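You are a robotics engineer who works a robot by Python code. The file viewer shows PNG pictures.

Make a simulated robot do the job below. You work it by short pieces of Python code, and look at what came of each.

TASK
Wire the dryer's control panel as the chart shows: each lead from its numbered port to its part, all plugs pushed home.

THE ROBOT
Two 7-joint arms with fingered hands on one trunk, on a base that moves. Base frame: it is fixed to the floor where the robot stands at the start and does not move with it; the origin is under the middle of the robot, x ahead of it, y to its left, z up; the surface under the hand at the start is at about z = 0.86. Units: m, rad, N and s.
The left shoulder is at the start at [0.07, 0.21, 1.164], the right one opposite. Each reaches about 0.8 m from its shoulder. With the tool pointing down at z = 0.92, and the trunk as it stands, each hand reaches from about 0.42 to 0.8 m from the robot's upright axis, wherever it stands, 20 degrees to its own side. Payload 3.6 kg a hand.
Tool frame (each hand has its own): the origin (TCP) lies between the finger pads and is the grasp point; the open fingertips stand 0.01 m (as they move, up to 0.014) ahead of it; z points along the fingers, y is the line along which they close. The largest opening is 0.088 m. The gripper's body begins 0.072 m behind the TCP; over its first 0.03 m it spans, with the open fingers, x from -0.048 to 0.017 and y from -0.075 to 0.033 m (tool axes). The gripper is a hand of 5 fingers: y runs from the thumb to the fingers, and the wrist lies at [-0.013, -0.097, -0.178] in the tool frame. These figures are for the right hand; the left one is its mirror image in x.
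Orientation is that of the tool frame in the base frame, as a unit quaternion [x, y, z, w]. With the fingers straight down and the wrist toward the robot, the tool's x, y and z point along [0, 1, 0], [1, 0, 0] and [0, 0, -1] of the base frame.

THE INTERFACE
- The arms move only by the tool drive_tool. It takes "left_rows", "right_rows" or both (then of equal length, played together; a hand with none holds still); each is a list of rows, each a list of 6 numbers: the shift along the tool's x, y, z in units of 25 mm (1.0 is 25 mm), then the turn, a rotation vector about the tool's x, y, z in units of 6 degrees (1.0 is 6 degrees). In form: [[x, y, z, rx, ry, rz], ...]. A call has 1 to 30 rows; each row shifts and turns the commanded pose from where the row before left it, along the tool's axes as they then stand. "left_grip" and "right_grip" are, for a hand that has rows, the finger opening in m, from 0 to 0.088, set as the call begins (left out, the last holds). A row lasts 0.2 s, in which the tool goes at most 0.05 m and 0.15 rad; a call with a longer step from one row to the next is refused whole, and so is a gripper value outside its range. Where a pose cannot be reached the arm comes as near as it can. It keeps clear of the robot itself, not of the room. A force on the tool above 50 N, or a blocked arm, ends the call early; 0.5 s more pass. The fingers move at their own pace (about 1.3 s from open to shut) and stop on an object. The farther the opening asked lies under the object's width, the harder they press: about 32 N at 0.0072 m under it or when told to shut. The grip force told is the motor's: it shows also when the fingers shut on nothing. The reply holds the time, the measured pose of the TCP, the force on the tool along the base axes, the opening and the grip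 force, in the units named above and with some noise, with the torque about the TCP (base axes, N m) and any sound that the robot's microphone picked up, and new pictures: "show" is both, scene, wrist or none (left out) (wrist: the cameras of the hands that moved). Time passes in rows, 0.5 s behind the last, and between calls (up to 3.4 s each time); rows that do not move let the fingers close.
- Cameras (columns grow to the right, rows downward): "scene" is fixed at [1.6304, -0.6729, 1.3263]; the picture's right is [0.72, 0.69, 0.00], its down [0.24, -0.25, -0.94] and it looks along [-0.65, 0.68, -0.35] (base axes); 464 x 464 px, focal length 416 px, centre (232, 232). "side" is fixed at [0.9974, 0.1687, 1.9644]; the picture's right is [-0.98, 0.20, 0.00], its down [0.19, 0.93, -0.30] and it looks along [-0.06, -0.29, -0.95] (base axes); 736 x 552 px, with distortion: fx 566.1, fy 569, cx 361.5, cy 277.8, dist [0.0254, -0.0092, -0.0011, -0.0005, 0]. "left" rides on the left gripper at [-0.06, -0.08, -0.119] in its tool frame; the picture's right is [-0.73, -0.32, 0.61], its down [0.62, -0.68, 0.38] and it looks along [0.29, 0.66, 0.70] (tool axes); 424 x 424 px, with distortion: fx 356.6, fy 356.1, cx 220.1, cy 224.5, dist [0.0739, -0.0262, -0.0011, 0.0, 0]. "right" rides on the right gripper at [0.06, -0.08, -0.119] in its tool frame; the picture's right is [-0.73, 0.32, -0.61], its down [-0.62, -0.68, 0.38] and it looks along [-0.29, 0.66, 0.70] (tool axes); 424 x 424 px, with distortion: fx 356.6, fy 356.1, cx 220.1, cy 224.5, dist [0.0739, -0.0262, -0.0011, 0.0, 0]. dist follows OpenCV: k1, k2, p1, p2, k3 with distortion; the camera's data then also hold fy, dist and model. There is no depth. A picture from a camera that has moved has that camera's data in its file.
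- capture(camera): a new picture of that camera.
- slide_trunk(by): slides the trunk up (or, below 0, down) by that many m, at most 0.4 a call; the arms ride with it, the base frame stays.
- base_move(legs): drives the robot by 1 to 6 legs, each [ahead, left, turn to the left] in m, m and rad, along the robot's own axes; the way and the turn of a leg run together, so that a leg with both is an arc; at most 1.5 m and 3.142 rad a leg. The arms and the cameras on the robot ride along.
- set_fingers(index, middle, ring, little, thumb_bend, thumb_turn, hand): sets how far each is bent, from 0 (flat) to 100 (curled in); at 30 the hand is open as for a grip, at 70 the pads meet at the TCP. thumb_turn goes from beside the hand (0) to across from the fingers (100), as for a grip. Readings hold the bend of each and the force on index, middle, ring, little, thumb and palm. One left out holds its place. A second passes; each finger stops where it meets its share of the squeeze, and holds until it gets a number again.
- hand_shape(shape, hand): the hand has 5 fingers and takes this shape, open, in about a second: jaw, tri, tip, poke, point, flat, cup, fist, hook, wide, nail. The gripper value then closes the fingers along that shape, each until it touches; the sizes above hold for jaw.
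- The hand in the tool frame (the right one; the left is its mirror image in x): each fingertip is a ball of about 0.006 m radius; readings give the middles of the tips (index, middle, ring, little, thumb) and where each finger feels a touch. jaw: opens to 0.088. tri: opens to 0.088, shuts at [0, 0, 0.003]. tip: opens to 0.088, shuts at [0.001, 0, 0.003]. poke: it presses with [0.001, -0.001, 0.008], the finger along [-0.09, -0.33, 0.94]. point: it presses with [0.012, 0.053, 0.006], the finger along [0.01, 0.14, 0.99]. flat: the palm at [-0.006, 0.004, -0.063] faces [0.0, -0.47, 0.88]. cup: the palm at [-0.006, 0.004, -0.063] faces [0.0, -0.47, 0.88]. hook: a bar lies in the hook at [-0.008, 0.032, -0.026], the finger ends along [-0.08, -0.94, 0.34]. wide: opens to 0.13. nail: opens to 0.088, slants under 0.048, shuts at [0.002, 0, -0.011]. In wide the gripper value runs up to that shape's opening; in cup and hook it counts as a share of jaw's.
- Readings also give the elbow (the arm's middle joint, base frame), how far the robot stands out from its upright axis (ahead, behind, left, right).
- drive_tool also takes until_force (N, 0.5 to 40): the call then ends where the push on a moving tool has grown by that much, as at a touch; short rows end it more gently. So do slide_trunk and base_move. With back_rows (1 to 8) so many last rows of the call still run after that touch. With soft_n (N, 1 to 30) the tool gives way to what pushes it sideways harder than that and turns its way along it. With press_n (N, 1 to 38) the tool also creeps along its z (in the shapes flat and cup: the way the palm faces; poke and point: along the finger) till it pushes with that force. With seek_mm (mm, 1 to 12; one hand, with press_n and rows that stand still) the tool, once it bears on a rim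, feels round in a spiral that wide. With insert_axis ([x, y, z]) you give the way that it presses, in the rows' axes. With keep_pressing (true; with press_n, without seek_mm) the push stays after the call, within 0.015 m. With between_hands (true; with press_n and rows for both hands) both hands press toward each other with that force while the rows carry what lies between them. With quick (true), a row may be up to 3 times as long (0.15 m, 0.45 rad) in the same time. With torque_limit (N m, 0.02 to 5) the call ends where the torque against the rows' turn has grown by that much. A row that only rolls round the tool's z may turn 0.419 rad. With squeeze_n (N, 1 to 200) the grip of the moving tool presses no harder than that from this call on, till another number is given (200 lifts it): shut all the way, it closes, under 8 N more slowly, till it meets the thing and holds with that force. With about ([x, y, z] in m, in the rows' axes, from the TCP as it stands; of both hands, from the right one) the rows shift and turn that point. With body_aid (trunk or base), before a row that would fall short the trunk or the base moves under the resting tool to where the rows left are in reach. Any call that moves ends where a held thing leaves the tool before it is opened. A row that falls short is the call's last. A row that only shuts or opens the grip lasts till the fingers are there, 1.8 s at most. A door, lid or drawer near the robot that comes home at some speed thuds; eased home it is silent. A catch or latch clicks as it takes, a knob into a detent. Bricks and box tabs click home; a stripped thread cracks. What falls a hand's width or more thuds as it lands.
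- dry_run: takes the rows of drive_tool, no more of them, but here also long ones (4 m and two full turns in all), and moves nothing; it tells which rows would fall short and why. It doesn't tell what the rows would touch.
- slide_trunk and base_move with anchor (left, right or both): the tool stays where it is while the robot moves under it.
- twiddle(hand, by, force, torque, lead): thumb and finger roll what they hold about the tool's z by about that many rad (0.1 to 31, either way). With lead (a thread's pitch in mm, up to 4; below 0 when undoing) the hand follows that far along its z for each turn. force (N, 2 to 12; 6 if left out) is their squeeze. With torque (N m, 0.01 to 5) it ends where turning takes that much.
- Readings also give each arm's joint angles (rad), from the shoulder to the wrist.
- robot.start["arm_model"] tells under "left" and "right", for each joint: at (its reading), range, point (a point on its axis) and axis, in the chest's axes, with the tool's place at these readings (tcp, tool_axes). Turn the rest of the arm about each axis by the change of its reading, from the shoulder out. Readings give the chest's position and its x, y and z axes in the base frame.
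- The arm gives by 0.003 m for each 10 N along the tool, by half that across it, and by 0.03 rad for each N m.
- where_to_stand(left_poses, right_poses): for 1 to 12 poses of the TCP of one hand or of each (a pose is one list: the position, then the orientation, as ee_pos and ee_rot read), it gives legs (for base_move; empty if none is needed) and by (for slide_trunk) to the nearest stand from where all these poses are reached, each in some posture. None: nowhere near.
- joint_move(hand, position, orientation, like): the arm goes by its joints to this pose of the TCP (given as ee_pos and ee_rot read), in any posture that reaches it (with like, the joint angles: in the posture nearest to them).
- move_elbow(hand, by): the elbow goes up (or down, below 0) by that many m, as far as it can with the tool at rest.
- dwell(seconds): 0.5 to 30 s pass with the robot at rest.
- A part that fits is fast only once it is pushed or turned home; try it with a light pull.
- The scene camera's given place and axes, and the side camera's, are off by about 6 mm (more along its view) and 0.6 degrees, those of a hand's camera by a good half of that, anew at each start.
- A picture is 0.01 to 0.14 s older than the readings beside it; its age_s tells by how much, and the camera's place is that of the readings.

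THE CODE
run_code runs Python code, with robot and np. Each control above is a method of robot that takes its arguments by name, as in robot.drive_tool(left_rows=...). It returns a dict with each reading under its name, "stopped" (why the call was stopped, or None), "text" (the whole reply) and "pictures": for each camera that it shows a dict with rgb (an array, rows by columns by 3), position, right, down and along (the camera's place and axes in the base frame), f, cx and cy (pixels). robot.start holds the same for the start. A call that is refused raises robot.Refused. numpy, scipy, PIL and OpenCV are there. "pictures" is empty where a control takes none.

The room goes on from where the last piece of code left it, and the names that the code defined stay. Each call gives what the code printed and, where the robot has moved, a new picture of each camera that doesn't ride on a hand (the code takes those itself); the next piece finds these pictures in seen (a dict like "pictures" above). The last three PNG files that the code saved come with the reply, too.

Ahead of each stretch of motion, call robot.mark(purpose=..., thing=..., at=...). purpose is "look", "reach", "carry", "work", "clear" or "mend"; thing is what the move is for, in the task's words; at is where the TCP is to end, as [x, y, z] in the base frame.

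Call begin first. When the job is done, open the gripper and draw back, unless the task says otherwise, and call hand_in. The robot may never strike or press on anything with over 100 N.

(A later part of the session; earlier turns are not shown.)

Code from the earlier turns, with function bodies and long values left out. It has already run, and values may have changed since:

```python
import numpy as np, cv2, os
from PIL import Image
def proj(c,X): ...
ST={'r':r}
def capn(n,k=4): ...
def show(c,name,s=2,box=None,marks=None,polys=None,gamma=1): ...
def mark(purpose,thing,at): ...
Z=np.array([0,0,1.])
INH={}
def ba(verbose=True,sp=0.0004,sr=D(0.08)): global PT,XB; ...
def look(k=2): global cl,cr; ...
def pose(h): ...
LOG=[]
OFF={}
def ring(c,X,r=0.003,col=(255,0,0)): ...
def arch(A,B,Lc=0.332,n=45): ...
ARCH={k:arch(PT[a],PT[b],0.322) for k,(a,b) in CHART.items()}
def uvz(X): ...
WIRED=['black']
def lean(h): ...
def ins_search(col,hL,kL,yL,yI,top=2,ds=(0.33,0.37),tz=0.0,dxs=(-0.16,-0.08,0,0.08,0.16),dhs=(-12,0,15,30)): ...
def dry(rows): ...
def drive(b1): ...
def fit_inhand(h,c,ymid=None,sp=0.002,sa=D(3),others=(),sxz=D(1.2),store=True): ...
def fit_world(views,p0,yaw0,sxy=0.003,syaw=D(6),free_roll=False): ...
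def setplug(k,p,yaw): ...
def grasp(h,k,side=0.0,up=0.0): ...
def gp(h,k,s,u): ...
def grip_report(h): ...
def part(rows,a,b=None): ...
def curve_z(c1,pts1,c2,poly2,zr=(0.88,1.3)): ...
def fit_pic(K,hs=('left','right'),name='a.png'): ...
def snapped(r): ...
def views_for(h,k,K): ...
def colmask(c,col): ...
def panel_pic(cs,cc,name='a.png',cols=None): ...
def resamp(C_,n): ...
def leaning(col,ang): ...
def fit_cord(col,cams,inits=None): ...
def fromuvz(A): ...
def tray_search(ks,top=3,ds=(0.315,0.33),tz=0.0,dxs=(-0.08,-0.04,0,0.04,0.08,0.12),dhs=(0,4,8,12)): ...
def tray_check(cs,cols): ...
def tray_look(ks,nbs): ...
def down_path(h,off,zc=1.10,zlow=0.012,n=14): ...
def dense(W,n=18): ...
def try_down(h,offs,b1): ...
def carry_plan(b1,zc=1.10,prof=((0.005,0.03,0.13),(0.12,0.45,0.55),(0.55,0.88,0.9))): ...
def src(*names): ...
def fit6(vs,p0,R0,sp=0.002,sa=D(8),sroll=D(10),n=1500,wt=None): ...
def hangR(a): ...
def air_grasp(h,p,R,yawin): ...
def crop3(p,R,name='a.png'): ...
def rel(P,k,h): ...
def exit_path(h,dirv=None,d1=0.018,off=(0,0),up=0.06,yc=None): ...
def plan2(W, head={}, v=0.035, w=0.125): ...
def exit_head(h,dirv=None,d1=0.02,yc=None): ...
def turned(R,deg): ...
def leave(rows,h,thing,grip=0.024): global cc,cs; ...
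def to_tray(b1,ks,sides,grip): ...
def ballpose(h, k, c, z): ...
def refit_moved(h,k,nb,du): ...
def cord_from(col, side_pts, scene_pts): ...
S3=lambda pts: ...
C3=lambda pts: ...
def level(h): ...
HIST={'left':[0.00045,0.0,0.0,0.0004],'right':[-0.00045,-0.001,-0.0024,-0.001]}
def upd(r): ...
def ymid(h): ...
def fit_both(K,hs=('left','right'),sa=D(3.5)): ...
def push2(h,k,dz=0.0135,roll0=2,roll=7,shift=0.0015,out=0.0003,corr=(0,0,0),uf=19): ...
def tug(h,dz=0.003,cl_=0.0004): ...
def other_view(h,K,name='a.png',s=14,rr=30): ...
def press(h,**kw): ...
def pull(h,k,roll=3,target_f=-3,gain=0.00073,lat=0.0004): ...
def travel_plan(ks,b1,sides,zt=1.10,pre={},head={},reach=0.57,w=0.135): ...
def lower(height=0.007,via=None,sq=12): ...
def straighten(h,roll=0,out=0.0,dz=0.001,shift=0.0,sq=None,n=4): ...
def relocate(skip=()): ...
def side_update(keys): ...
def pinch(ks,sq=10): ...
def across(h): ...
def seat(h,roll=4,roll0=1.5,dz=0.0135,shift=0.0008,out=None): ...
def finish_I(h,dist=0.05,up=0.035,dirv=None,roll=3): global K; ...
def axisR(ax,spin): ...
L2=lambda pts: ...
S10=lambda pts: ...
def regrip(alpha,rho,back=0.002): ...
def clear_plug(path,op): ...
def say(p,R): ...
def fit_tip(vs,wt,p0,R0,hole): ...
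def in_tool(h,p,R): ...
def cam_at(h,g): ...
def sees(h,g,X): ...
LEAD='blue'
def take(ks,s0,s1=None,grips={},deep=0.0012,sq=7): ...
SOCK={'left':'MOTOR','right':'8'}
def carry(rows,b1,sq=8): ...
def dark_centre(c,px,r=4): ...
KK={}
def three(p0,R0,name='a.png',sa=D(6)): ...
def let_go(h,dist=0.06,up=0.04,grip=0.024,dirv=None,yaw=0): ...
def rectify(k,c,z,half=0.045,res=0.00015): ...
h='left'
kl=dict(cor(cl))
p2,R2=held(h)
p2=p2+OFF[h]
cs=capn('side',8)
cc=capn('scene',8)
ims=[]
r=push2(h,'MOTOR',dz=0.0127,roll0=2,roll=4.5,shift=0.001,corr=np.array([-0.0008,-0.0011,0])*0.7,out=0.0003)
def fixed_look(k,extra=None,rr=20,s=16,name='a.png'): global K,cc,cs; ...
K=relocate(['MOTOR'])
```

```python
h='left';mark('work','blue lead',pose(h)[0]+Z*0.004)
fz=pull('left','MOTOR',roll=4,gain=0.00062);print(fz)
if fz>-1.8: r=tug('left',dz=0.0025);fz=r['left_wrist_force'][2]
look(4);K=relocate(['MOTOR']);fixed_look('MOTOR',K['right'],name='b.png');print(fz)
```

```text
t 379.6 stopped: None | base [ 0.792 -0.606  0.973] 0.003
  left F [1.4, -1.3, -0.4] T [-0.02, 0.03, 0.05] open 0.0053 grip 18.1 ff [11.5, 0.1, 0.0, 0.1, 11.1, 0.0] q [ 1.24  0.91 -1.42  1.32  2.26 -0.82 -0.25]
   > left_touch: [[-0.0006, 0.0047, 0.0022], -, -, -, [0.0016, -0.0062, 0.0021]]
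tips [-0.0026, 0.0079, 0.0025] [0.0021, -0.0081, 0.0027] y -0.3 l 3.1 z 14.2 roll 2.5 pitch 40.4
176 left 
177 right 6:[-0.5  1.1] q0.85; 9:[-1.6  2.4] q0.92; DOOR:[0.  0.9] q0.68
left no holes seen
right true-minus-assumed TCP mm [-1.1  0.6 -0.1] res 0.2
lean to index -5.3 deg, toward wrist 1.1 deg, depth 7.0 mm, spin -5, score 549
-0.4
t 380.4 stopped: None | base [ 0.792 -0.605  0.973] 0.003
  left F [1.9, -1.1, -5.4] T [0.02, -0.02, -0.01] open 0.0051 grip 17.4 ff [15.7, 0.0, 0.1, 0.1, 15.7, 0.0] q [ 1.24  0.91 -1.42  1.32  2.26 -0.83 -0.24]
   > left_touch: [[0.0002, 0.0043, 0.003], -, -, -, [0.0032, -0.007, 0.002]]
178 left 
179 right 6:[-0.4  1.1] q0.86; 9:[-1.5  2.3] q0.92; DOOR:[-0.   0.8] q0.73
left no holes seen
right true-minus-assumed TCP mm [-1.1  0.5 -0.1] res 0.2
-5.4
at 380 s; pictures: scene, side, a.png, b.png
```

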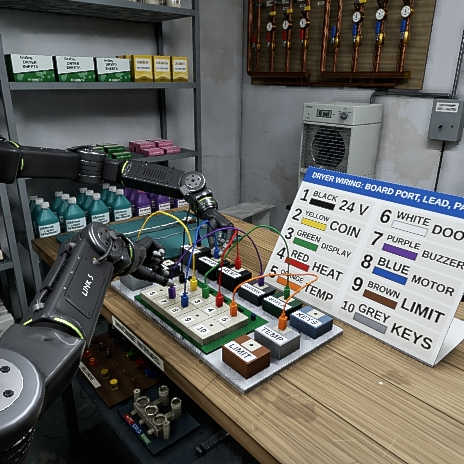

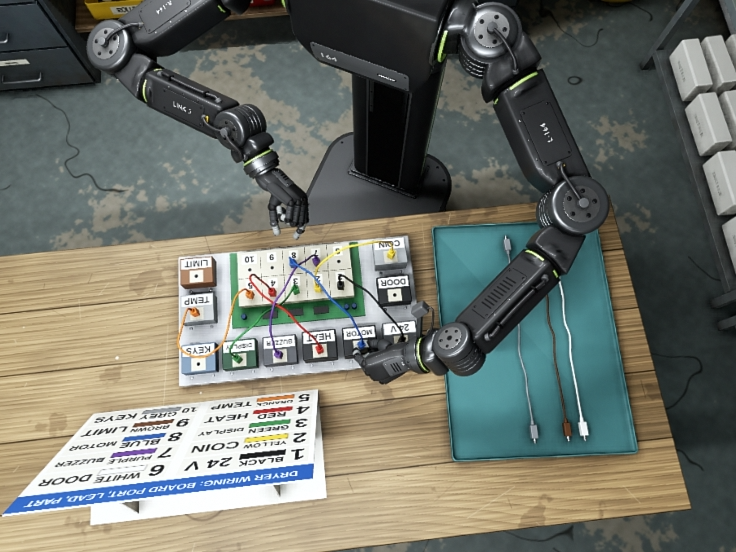

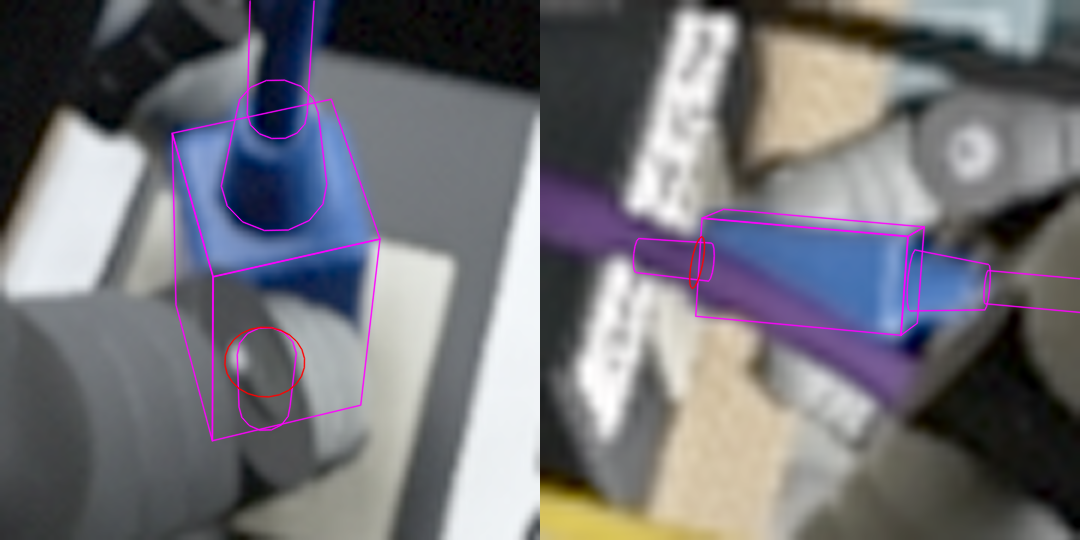

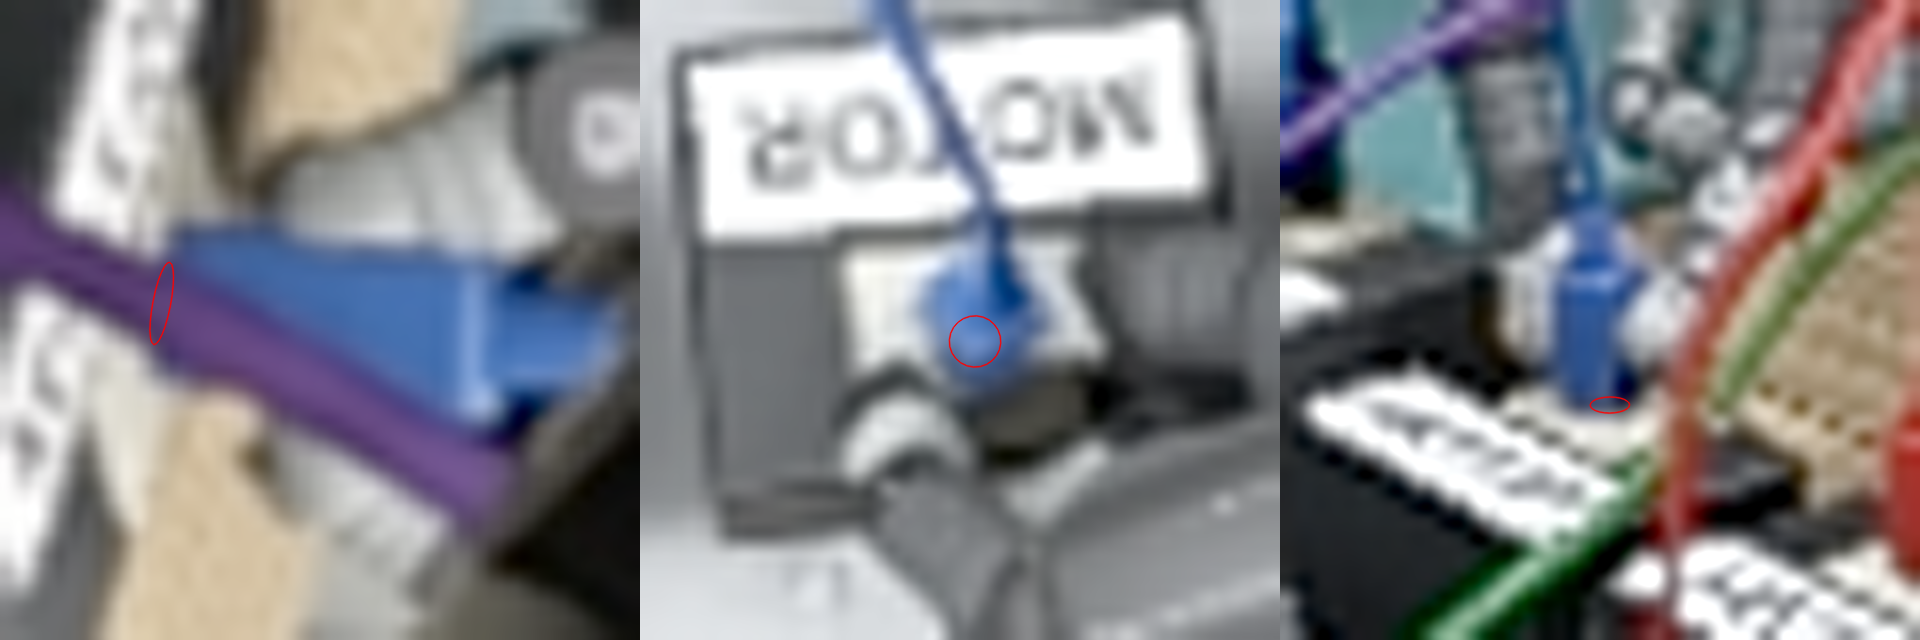

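```python
WIRED.append('blue');ARCH['blue']=arch(PT['8'],PT['MOTOR'])
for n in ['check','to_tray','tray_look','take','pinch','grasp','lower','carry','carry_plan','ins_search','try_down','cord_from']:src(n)
cs=capn('side',4);cc=capn('scene',4);panel_pic(cs,cc)
print({k:np.round(uvz(PT[k]),4) for k in PT if k[:-1] in('white','grey','brown') or k in('6','DOOR','9','10','KEYS','LIMIT','COIN','24V','MOTOR')})
print(np.round(uvz(pose('left')[0]),3),np.round(uvz(pose('right')[0]),3))
```

```text
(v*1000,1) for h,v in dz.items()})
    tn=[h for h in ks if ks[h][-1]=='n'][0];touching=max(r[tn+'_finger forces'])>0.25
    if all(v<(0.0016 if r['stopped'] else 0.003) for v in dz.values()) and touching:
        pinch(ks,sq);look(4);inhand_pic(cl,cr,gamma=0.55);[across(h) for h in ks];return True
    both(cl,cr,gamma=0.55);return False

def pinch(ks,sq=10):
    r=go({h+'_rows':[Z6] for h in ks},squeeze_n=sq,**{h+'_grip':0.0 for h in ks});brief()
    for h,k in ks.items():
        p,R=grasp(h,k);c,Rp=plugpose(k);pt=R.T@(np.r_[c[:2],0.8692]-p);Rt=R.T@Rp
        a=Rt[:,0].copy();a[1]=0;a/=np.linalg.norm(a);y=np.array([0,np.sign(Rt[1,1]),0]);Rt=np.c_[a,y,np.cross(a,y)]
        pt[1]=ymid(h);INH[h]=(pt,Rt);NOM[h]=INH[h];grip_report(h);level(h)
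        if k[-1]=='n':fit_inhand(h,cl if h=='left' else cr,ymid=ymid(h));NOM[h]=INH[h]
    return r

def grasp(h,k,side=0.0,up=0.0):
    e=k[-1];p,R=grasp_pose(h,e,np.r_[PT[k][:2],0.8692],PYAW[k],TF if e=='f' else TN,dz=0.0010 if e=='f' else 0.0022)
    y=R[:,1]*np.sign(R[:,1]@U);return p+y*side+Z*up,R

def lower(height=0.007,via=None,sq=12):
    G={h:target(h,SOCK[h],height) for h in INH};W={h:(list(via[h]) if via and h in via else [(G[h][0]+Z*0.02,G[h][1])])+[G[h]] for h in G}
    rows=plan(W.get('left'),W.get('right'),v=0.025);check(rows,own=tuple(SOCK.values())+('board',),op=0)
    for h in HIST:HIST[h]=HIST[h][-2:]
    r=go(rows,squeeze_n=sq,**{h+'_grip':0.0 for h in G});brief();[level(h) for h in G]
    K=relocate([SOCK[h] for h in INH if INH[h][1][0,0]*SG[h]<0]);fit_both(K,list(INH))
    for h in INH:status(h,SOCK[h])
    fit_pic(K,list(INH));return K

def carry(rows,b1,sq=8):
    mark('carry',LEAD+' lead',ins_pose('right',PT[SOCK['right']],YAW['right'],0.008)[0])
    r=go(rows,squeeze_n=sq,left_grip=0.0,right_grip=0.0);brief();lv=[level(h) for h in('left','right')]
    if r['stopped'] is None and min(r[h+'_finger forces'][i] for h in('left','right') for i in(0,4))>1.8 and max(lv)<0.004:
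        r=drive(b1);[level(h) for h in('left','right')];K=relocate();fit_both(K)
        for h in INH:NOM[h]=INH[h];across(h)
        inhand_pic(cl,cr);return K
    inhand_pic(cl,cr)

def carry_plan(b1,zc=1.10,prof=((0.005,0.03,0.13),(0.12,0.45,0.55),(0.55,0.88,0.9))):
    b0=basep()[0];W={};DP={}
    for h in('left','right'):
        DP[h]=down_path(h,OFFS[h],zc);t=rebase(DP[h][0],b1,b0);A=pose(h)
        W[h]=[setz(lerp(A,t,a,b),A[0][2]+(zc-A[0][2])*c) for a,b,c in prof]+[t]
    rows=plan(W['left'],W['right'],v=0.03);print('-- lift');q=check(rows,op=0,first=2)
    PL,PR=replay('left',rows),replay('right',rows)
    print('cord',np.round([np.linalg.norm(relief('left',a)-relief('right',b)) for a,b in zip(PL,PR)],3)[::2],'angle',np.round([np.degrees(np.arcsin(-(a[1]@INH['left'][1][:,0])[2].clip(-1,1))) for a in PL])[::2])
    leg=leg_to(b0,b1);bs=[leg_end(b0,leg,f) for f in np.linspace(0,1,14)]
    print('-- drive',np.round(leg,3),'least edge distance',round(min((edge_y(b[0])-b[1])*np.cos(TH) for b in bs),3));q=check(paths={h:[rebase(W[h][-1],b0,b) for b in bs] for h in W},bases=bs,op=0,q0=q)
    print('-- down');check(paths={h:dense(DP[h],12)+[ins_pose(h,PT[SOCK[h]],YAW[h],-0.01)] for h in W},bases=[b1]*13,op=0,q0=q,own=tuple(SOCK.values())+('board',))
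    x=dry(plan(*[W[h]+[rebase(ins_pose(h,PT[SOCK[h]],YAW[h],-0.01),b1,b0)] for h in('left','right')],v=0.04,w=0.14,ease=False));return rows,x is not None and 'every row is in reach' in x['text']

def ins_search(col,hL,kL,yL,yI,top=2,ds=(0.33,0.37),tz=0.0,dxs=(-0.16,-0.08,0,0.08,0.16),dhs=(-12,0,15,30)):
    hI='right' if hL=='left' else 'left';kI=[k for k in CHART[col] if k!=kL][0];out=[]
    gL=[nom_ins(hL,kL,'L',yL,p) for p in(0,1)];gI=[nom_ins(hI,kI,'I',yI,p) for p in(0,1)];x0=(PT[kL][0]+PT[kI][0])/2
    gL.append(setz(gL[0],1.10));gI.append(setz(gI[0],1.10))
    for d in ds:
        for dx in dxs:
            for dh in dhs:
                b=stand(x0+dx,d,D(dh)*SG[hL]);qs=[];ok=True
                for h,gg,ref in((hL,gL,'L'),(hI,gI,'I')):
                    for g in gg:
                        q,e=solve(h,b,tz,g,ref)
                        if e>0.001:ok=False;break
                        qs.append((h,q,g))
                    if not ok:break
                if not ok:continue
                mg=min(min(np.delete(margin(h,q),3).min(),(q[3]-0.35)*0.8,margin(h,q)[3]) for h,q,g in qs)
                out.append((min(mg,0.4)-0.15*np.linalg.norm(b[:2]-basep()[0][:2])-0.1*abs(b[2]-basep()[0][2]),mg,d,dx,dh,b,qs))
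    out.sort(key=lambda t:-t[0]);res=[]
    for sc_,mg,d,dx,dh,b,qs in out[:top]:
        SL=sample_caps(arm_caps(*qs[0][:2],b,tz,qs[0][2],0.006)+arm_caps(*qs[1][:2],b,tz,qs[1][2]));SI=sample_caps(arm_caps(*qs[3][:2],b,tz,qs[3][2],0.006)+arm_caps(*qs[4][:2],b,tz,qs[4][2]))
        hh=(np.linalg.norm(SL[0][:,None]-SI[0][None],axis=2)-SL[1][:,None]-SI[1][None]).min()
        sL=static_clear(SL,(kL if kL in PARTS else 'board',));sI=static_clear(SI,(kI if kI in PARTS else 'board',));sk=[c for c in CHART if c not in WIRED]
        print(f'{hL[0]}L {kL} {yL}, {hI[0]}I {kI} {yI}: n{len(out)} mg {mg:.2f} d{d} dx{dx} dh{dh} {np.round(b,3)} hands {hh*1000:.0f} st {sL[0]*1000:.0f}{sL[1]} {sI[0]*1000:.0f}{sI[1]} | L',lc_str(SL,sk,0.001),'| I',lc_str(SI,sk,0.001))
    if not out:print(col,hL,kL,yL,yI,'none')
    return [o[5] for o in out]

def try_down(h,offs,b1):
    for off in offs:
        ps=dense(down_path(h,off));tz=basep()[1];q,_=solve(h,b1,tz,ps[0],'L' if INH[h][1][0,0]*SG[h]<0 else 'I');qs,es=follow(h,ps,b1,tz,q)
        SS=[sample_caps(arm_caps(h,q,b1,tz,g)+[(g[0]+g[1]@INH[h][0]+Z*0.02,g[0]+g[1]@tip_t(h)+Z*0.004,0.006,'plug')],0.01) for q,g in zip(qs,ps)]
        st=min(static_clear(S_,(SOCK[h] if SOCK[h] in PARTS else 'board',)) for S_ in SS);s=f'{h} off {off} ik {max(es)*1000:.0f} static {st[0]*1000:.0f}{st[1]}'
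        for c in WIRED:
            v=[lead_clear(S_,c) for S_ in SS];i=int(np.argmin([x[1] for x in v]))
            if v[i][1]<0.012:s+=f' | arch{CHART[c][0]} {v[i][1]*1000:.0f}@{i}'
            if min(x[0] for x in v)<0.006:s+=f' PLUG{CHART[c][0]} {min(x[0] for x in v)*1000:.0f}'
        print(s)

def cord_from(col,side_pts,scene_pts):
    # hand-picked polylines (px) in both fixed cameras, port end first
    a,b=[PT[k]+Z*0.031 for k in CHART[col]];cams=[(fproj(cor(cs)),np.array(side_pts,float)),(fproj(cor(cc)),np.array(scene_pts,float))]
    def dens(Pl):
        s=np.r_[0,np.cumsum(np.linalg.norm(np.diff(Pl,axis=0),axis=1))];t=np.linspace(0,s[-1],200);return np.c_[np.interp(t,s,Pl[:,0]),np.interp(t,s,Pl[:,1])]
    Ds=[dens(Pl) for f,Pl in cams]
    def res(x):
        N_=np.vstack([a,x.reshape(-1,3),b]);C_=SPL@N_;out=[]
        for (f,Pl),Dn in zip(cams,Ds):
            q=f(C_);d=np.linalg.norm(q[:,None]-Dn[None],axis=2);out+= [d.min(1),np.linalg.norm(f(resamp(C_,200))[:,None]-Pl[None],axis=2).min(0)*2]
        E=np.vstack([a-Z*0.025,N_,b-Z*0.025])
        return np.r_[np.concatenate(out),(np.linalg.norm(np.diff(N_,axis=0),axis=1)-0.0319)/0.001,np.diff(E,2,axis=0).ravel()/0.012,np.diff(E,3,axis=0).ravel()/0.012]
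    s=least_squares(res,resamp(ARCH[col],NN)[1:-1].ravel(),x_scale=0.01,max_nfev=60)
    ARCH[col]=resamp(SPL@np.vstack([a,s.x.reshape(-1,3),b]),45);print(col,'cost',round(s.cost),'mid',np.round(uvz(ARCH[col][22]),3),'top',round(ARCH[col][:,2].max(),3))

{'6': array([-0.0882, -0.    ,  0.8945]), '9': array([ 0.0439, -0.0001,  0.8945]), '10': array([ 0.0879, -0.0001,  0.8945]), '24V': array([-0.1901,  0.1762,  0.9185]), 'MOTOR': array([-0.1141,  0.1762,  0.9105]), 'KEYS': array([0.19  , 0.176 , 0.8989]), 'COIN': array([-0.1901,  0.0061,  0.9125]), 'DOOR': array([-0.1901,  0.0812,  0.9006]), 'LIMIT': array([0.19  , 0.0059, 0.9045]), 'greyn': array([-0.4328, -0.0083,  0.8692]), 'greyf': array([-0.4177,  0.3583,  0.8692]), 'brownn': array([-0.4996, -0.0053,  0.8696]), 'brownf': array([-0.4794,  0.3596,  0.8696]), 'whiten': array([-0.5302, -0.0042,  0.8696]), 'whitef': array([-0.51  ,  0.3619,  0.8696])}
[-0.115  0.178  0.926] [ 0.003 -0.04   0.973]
at 380 s; pictures: a.png
```

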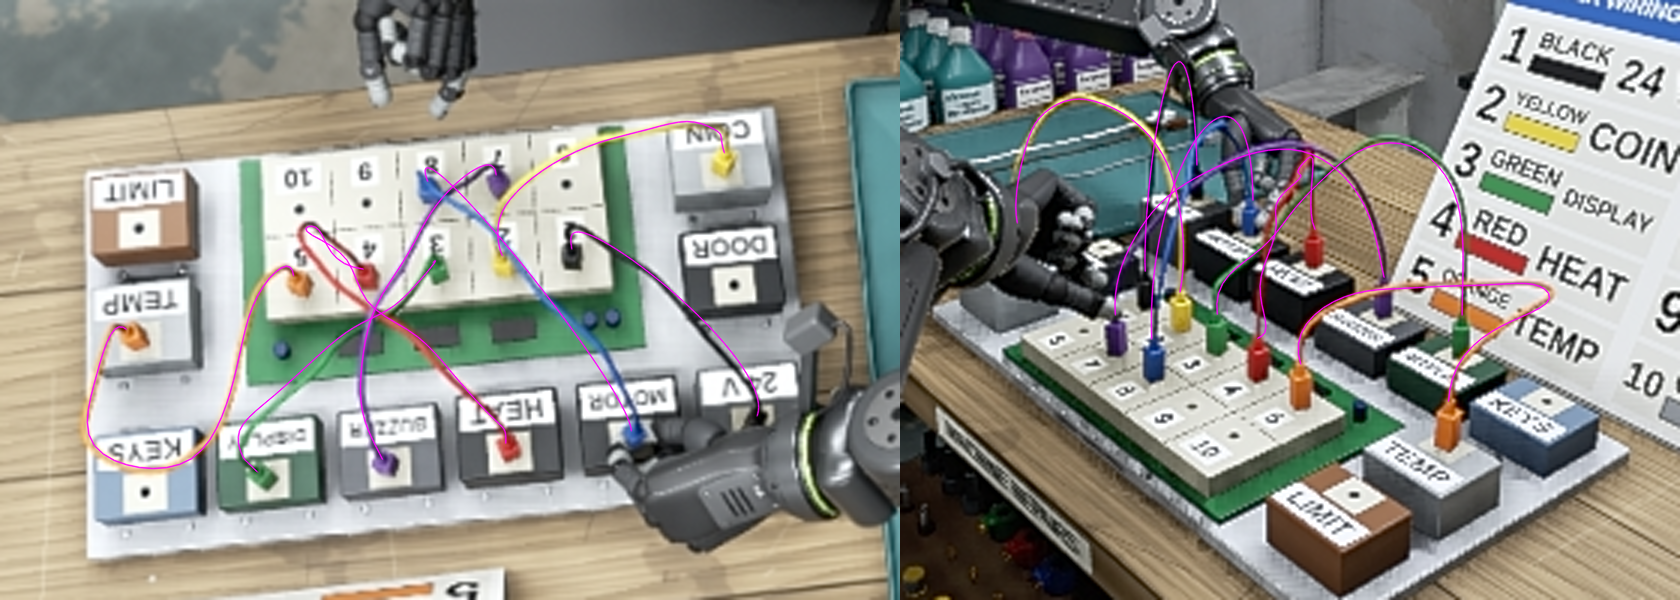

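```python
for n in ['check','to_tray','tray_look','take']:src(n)
KS={'left':'whitef','right':'whiten'};SIDES={'left':0,'right':0}
bts=tray_search(KS,ds=(0.31,0.33),dxs=(-0.04,0,0.04,0.08),dhs=(0,4,8,12))
```

```text
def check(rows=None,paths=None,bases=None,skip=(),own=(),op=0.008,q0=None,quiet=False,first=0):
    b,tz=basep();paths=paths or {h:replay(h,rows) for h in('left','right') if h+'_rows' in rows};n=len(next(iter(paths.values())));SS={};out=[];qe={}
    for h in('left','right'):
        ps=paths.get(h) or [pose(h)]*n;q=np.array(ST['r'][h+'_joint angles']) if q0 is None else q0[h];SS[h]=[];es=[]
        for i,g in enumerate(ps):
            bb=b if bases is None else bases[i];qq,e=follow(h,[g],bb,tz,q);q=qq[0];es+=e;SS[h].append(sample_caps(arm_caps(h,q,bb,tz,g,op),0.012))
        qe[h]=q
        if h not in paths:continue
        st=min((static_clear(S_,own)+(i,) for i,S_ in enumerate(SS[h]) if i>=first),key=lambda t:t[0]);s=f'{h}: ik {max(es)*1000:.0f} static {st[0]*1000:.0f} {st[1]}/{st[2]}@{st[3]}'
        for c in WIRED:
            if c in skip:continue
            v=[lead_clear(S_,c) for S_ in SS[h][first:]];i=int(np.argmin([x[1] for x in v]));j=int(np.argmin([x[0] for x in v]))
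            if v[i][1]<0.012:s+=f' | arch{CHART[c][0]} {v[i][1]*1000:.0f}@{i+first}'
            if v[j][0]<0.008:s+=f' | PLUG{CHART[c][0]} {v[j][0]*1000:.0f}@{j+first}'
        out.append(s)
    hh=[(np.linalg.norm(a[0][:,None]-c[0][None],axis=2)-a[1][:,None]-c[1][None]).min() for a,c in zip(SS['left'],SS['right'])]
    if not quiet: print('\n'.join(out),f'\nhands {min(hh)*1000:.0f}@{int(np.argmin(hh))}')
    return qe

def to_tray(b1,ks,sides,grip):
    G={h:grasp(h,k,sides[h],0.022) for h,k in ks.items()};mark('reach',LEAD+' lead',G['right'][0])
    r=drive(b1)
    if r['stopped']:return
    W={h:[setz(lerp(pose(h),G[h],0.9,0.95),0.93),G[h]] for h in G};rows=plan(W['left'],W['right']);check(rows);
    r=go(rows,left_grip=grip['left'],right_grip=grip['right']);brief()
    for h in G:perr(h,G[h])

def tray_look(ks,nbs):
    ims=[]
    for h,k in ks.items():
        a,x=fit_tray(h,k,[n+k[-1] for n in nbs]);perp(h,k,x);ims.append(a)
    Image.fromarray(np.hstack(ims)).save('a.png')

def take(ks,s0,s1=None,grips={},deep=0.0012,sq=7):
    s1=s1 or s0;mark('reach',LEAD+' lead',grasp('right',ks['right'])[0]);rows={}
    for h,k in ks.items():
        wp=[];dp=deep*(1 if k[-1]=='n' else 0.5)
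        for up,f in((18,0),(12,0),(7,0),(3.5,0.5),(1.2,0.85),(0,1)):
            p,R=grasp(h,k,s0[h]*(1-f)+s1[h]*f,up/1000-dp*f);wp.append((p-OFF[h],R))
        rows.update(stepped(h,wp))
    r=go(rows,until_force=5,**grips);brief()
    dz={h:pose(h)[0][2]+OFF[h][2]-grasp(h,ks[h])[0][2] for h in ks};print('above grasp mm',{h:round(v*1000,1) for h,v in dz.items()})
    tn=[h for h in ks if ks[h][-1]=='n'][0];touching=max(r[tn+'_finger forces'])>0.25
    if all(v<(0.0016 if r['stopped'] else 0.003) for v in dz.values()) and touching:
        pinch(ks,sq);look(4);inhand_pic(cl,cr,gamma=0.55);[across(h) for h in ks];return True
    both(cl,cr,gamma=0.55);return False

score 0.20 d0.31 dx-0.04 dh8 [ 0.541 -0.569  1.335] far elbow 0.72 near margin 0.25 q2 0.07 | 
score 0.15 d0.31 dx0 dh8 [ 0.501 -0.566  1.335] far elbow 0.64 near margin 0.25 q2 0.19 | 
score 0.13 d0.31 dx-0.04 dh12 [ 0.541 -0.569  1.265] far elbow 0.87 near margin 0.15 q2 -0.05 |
at 380 s; pictures: none, as the robot has not moved
```

```python
BT=bts[0];hd={'left':exit_head('left')}
for pre in ([((-0.125,0.205,1.0),0.02),((-0.15,0.22,1.095),0.2)],[((-0.12,0.215,0.99),0.02),((-0.14,0.235,1.09),0.15)]):
    print(pre);rows=travel_plan(KS,BT,SIDES,pre={'left':pre,'right':[((0.005,-0.07,1.05),0.15),((0.0,-0.06,1.095),0.4)]},head=hd)
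```

```text
[((-0.125, 0.205, 1.0), 0.02), ((-0.15, 0.22, 1.095), 0.2)]
-- up 22
left: ik 0 static 20 24V/thumb@4 | arch1 9@4
right: ik 0 static 158 plate/thumb@4 
hands 61@21
-- drive [-0.069  0.246  0.362] least edge distance 0.304
left: ik 0 static 172 24V/index@2
right: ik 0 static 178 COIN/thumb@4 
hands 61@10
-- down
left: ik 0 static -1 table/index@10
right: ik 0 static 0 table/thumb@10 
hands 58@1
dry 23 rows: every row is in reach
[((-0.12, 0.215, 0.99), 0.02), ((-0.14, 0.235, 1.09), 0.15)]
-- up 23
left: ik 0 static 20 24V/thumb@4 | arch1 11@4
right: ik 0 static 155 plate/thumb@4 
hands 61@22
-- drive [-0.069  0.246  0.362] least edge distance 0.304
left: ik 0 static 172 24V/index@2
right: ik 0 static 178 COIN/thumb@4 
hands 61@10
-- down
left: ik 0 static -1 table/index@10
right: ik 0 static 0 table/thumb@10 
hands 58@1
dry 24 rows: every row is in reach
at 380 s; pictures: scene, side
```

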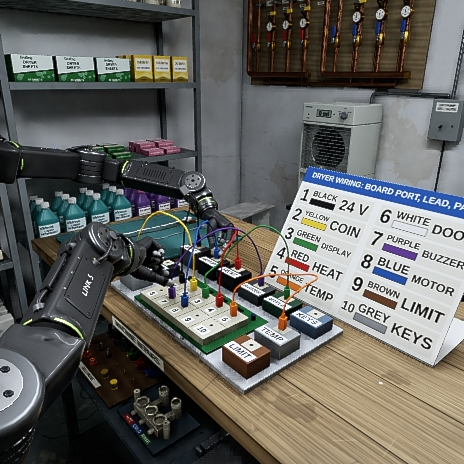

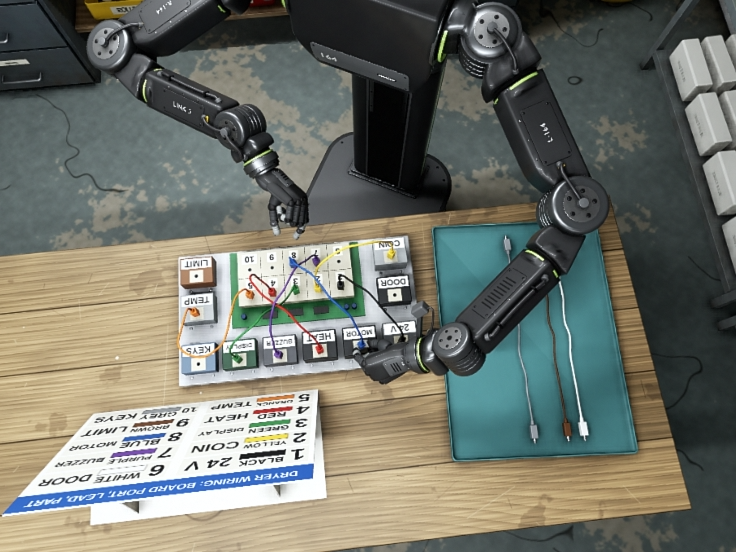

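```python
rows0=travel_plan(KS,BT,SIDES,pre={'left':[((-0.125,0.208,1.0),0.02),((-0.15,0.225,1.095),0.2)],'right':[((0.005,-0.07,1.05),0.15),((0.0,-0.06,1.095),0.4)]},head=hd)
for yL in (10,20,30,45):
    ins_search('white','left','DOOR',yL,90,top=2,ds=(0.33,0.37,0.41),dxs=(-0.16,-0.08,0,0.08),dhs=(0,15,30))
```

```text
-- up 22
left: ik 0 static 20 24V/thumb@4 | arch1 9@4
right: ik 0 static 158 plate/thumb@4 
hands 61@21
-- drive [-0.069  0.246  0.362] least edge distance 0.304
left: ik 0 static 172 24V/index@2
right: ik 0 static 178 COIN/thumb@4 
hands 61@10
-- down
left: ik 0 static -1 table/index@10
right: ik 0 static 0 table/thumb@10 
hands 58@1
dry 23 rows: every row is in reach
lL DOOR 10, rI 6 90: n18 mg 0.27 d0.41 dx0.08 dh0 [ 0.965 -0.711  1.475] hands 98 st 2224V 23plate | L  | I 
lL DOOR 10, rI 6 90: n18 mg 0.14 d0.37 dx0.08 dh30 [ 0.969 -0.671  0.951] hands 98 st 2224V 23plate | L  | I 
lL DOOR 20, rI 6 90: n27 mg 0.52 d0.41 dx0 dh15 [ 0.885 -0.703  1.213] hands 101 st 1724V 23plate | L  | I 
lL DOOR 20, rI 6 90: n27 mg 0.33 d0.41 dx0.08 dh15 [ 0.965 -0.711  1.213] hands 101 st 1724V 23plate | L  | I 
lL DOOR 30, rI 6 90: n32 mg 0.47 d0.41 dx-0.08 dh15 [ 0.805 -0.695  1.213] hands 103 st 824V 23plate | L  | I 
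lL DOOR 30, rI 6 90: n32 mg 0.50 d0.41 dx-0.16 dh15 [ 0.725 -0.688  1.213] hands 103 st 824V 23plate | L  | I 
lL DOOR 45, rI 6 90: n33 mg 0.42 d0.33 dx-0.16 dh30 [ 0.733 -0.608  0.951] hands 107 st -124V 23plate | L  | I 
lL DOOR 45, rI 6 90: n33 mg 0.55 d0.37 dx-0.16 dh30 [ 0.729 -0.648  0.951] hands 107 st -124V 23plate | L  | I
at 380 s; pictures: scene, side
```

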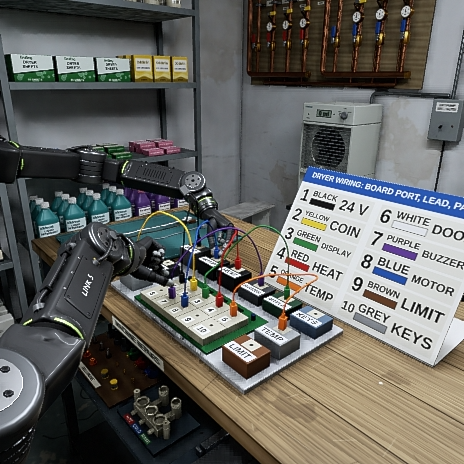

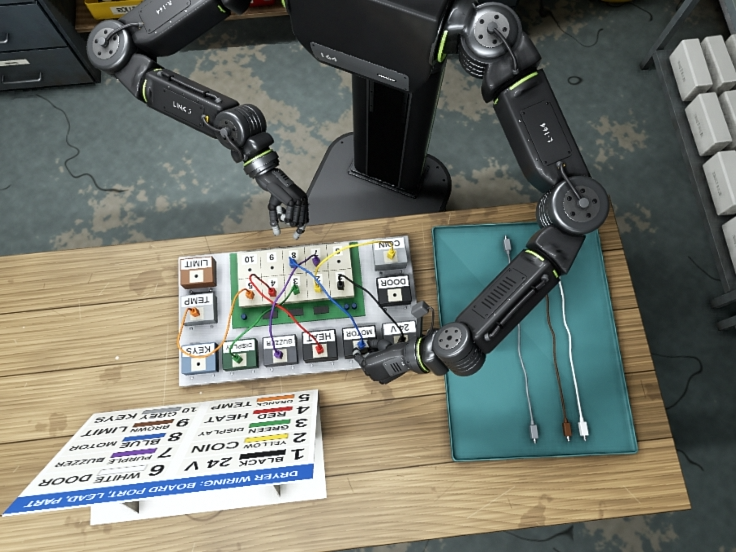

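```python
r=leave(rows0,'left','blue');LEAD='white'
```

```text
t 386.1 stopped: None | base [ 0.79  -0.606  0.973] 0.007
  left F [1.2, -0.5, 0.6] T [0.0, 0.02, -0.02] open 0.0232 grip 0.1 ff [0.1, 0.0, 0.0, 0.0, 0.0, 0.0] q [ 1.61  1.13 -1.42  2.01  1.4  -0.71 -0.81]
  right F [-0.1, 0.0, 0.0] T [0.02, 0.01, -0.01] open 0.0261 grip 0.1 ff [0.0, 0.0, 0.0, 0.1, 0.0, 0.0] q [ 1.71  0.32 -1.47  1.43  2.27 -1.31 -0.44]
at 386 s; pictures: scene, side, a.png
```

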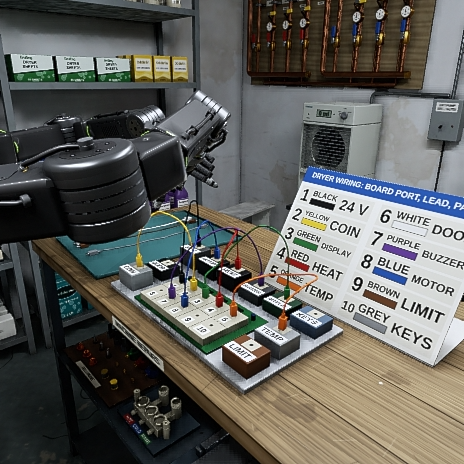

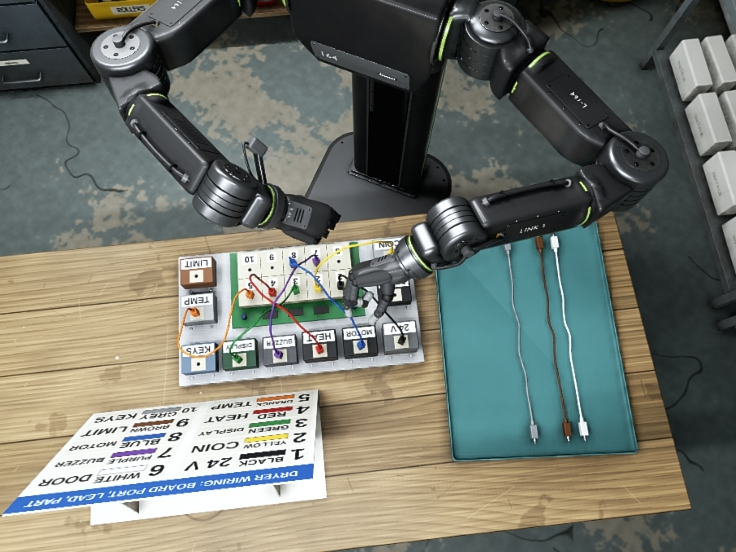

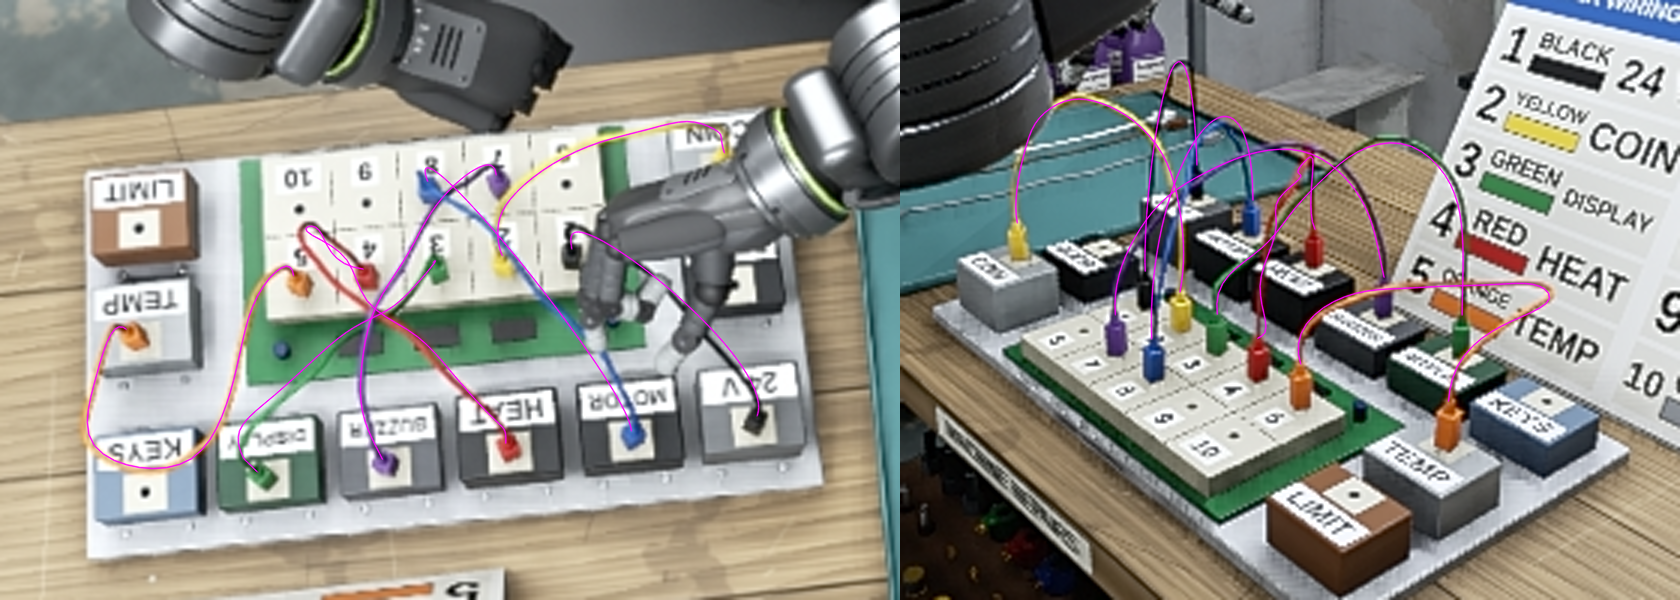

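```python
to_tray(BT,KS,SIDES,{'left':0.018,'right':0.018});look(4);tray_look(KS,['brown'])
```

```text
t 388.8 stopped: None | base [ 0.543 -0.57   1.336] 0.006
  left F [0.4, 0.3, -1.0] T [0.02, -0.01, -0.01] open 0.0232 grip 0.0 ff [0.0, 0.0, 0.1, 0.0, 0.0, 0.0] q [ 1.61  1.13 -1.42  2.01  1.41 -0.72 -0.82]
  right F [-0.7, 0.2, 0.5] T [-0.02, -0.01, 0.0] open 0.0261 grip 0.2 ff [0.1, 0.0, 0.1, 0.1, 0.0, 0.0] q [ 1.71  0.32 -1.47  1.43  2.27 -1.31 -0.44]
left: ik 0 static 21 table/index@9
right: ik 0 static 22 table/thumb@9 
hands 57@1
t 391.3 stopped: None | base [ 0.542 -0.571  1.336] 0.006
  left F [-0.6, -0.1, 1.1] T [0.02, -0.02, 0.02] open 0.019 grip 0.0 ff [0.0, 0.0, 0.1, 0.0, 0.1, 0.0] q [ 1.2   0.39 -1.27  0.79  1.83 -0.5  -1.83]
  right F [0.0, -1.0, 0.6] T [0.02, -0.01, 0.03] open 0.0176 grip 0.1 ff [0.0, 0.1, 0.0, 0.1, 0.0, 0.1] q [ 1.32  0.09 -1.65  1.1   2.32 -1.24 -0.63]
left err mm [-1.5  1.2  0.4] deg [0.26 0.04 0.01] read-cam [0.2 0.6 0.3] elbow [0.3312, -0.1659, 1.069]
right err mm [-0.1  0.6  0.8] deg [ 0.09 -0.19 -0.23] read-cam [-0.2 -0.6  0. ] elbow [0.8308, -0.2614, 1.0915]
left whitef seen at mm [-1.2 -0.7 -0. ] yaw 1.1 score 612
left offset [-0.6  0.1 -0.4]
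right whiten seen at mm [-0.6  0.2  1.2] yaw -0.7 score 614
right offset [-0.9  0.1  0.6]
at 391 s; pictures: scene, side, a.png
```

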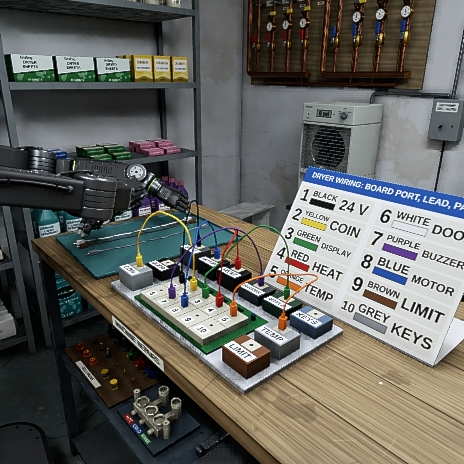

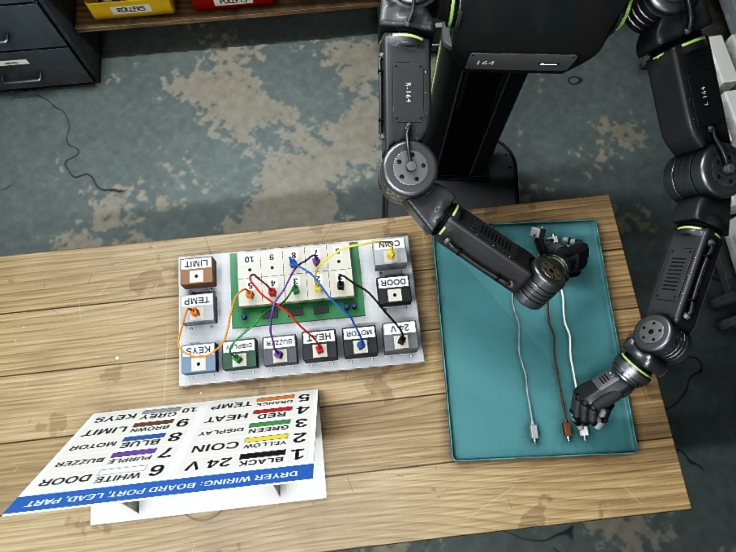

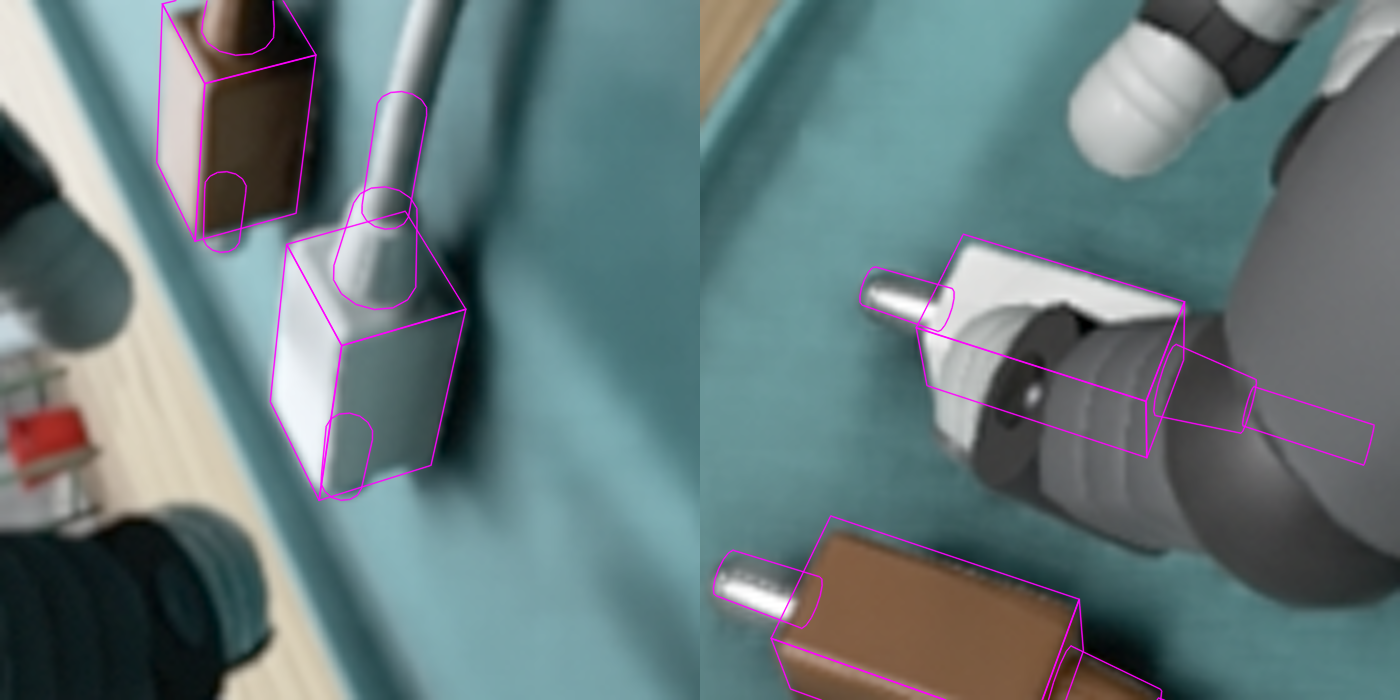

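```python
HIST={'left':[],'right':[]} if False else HIST
ok=take(KS,SIDES);print(ok)
```

```text
t 393.1 stopped: stopped in row 6 (left hand): the force on the tool changed by as much as was asked; the commanded pose now lies on the row's line, as far along as the tool got | base [ 0.542 -0.571  1.336] 0.006
  left F [0.5, 0.3, -0.6] T [0.0, 0.04, 0.01] open 0.019 grip 0.0 ff [0.1, 0.0, 0.1, 0.0, 0.0, 0.0] q [ 1.16  0.35 -1.23  0.72  1.85 -0.51 -1.9 ]
  right F [-0.2, -0.3, -0.8] T [0.02, -0.02, 0.03] open 0.0178 grip 0.0 ff [0.0, 0.1, 0.1, 0.1, 0.0, 0.1] q [ 1.27  0.07 -1.65  1.05  2.31 -1.25 -0.67]
   > stopped in row 6 (left hand): the force on the tool changed by as much as was asked; the commanded pose now lies on the row's line, as far along as the tool got
above grasp mm {'left': np.float64(3.9), 'right': np.float64(2.3)}
False
at 393 s; pictures: scene, side, a.png
```

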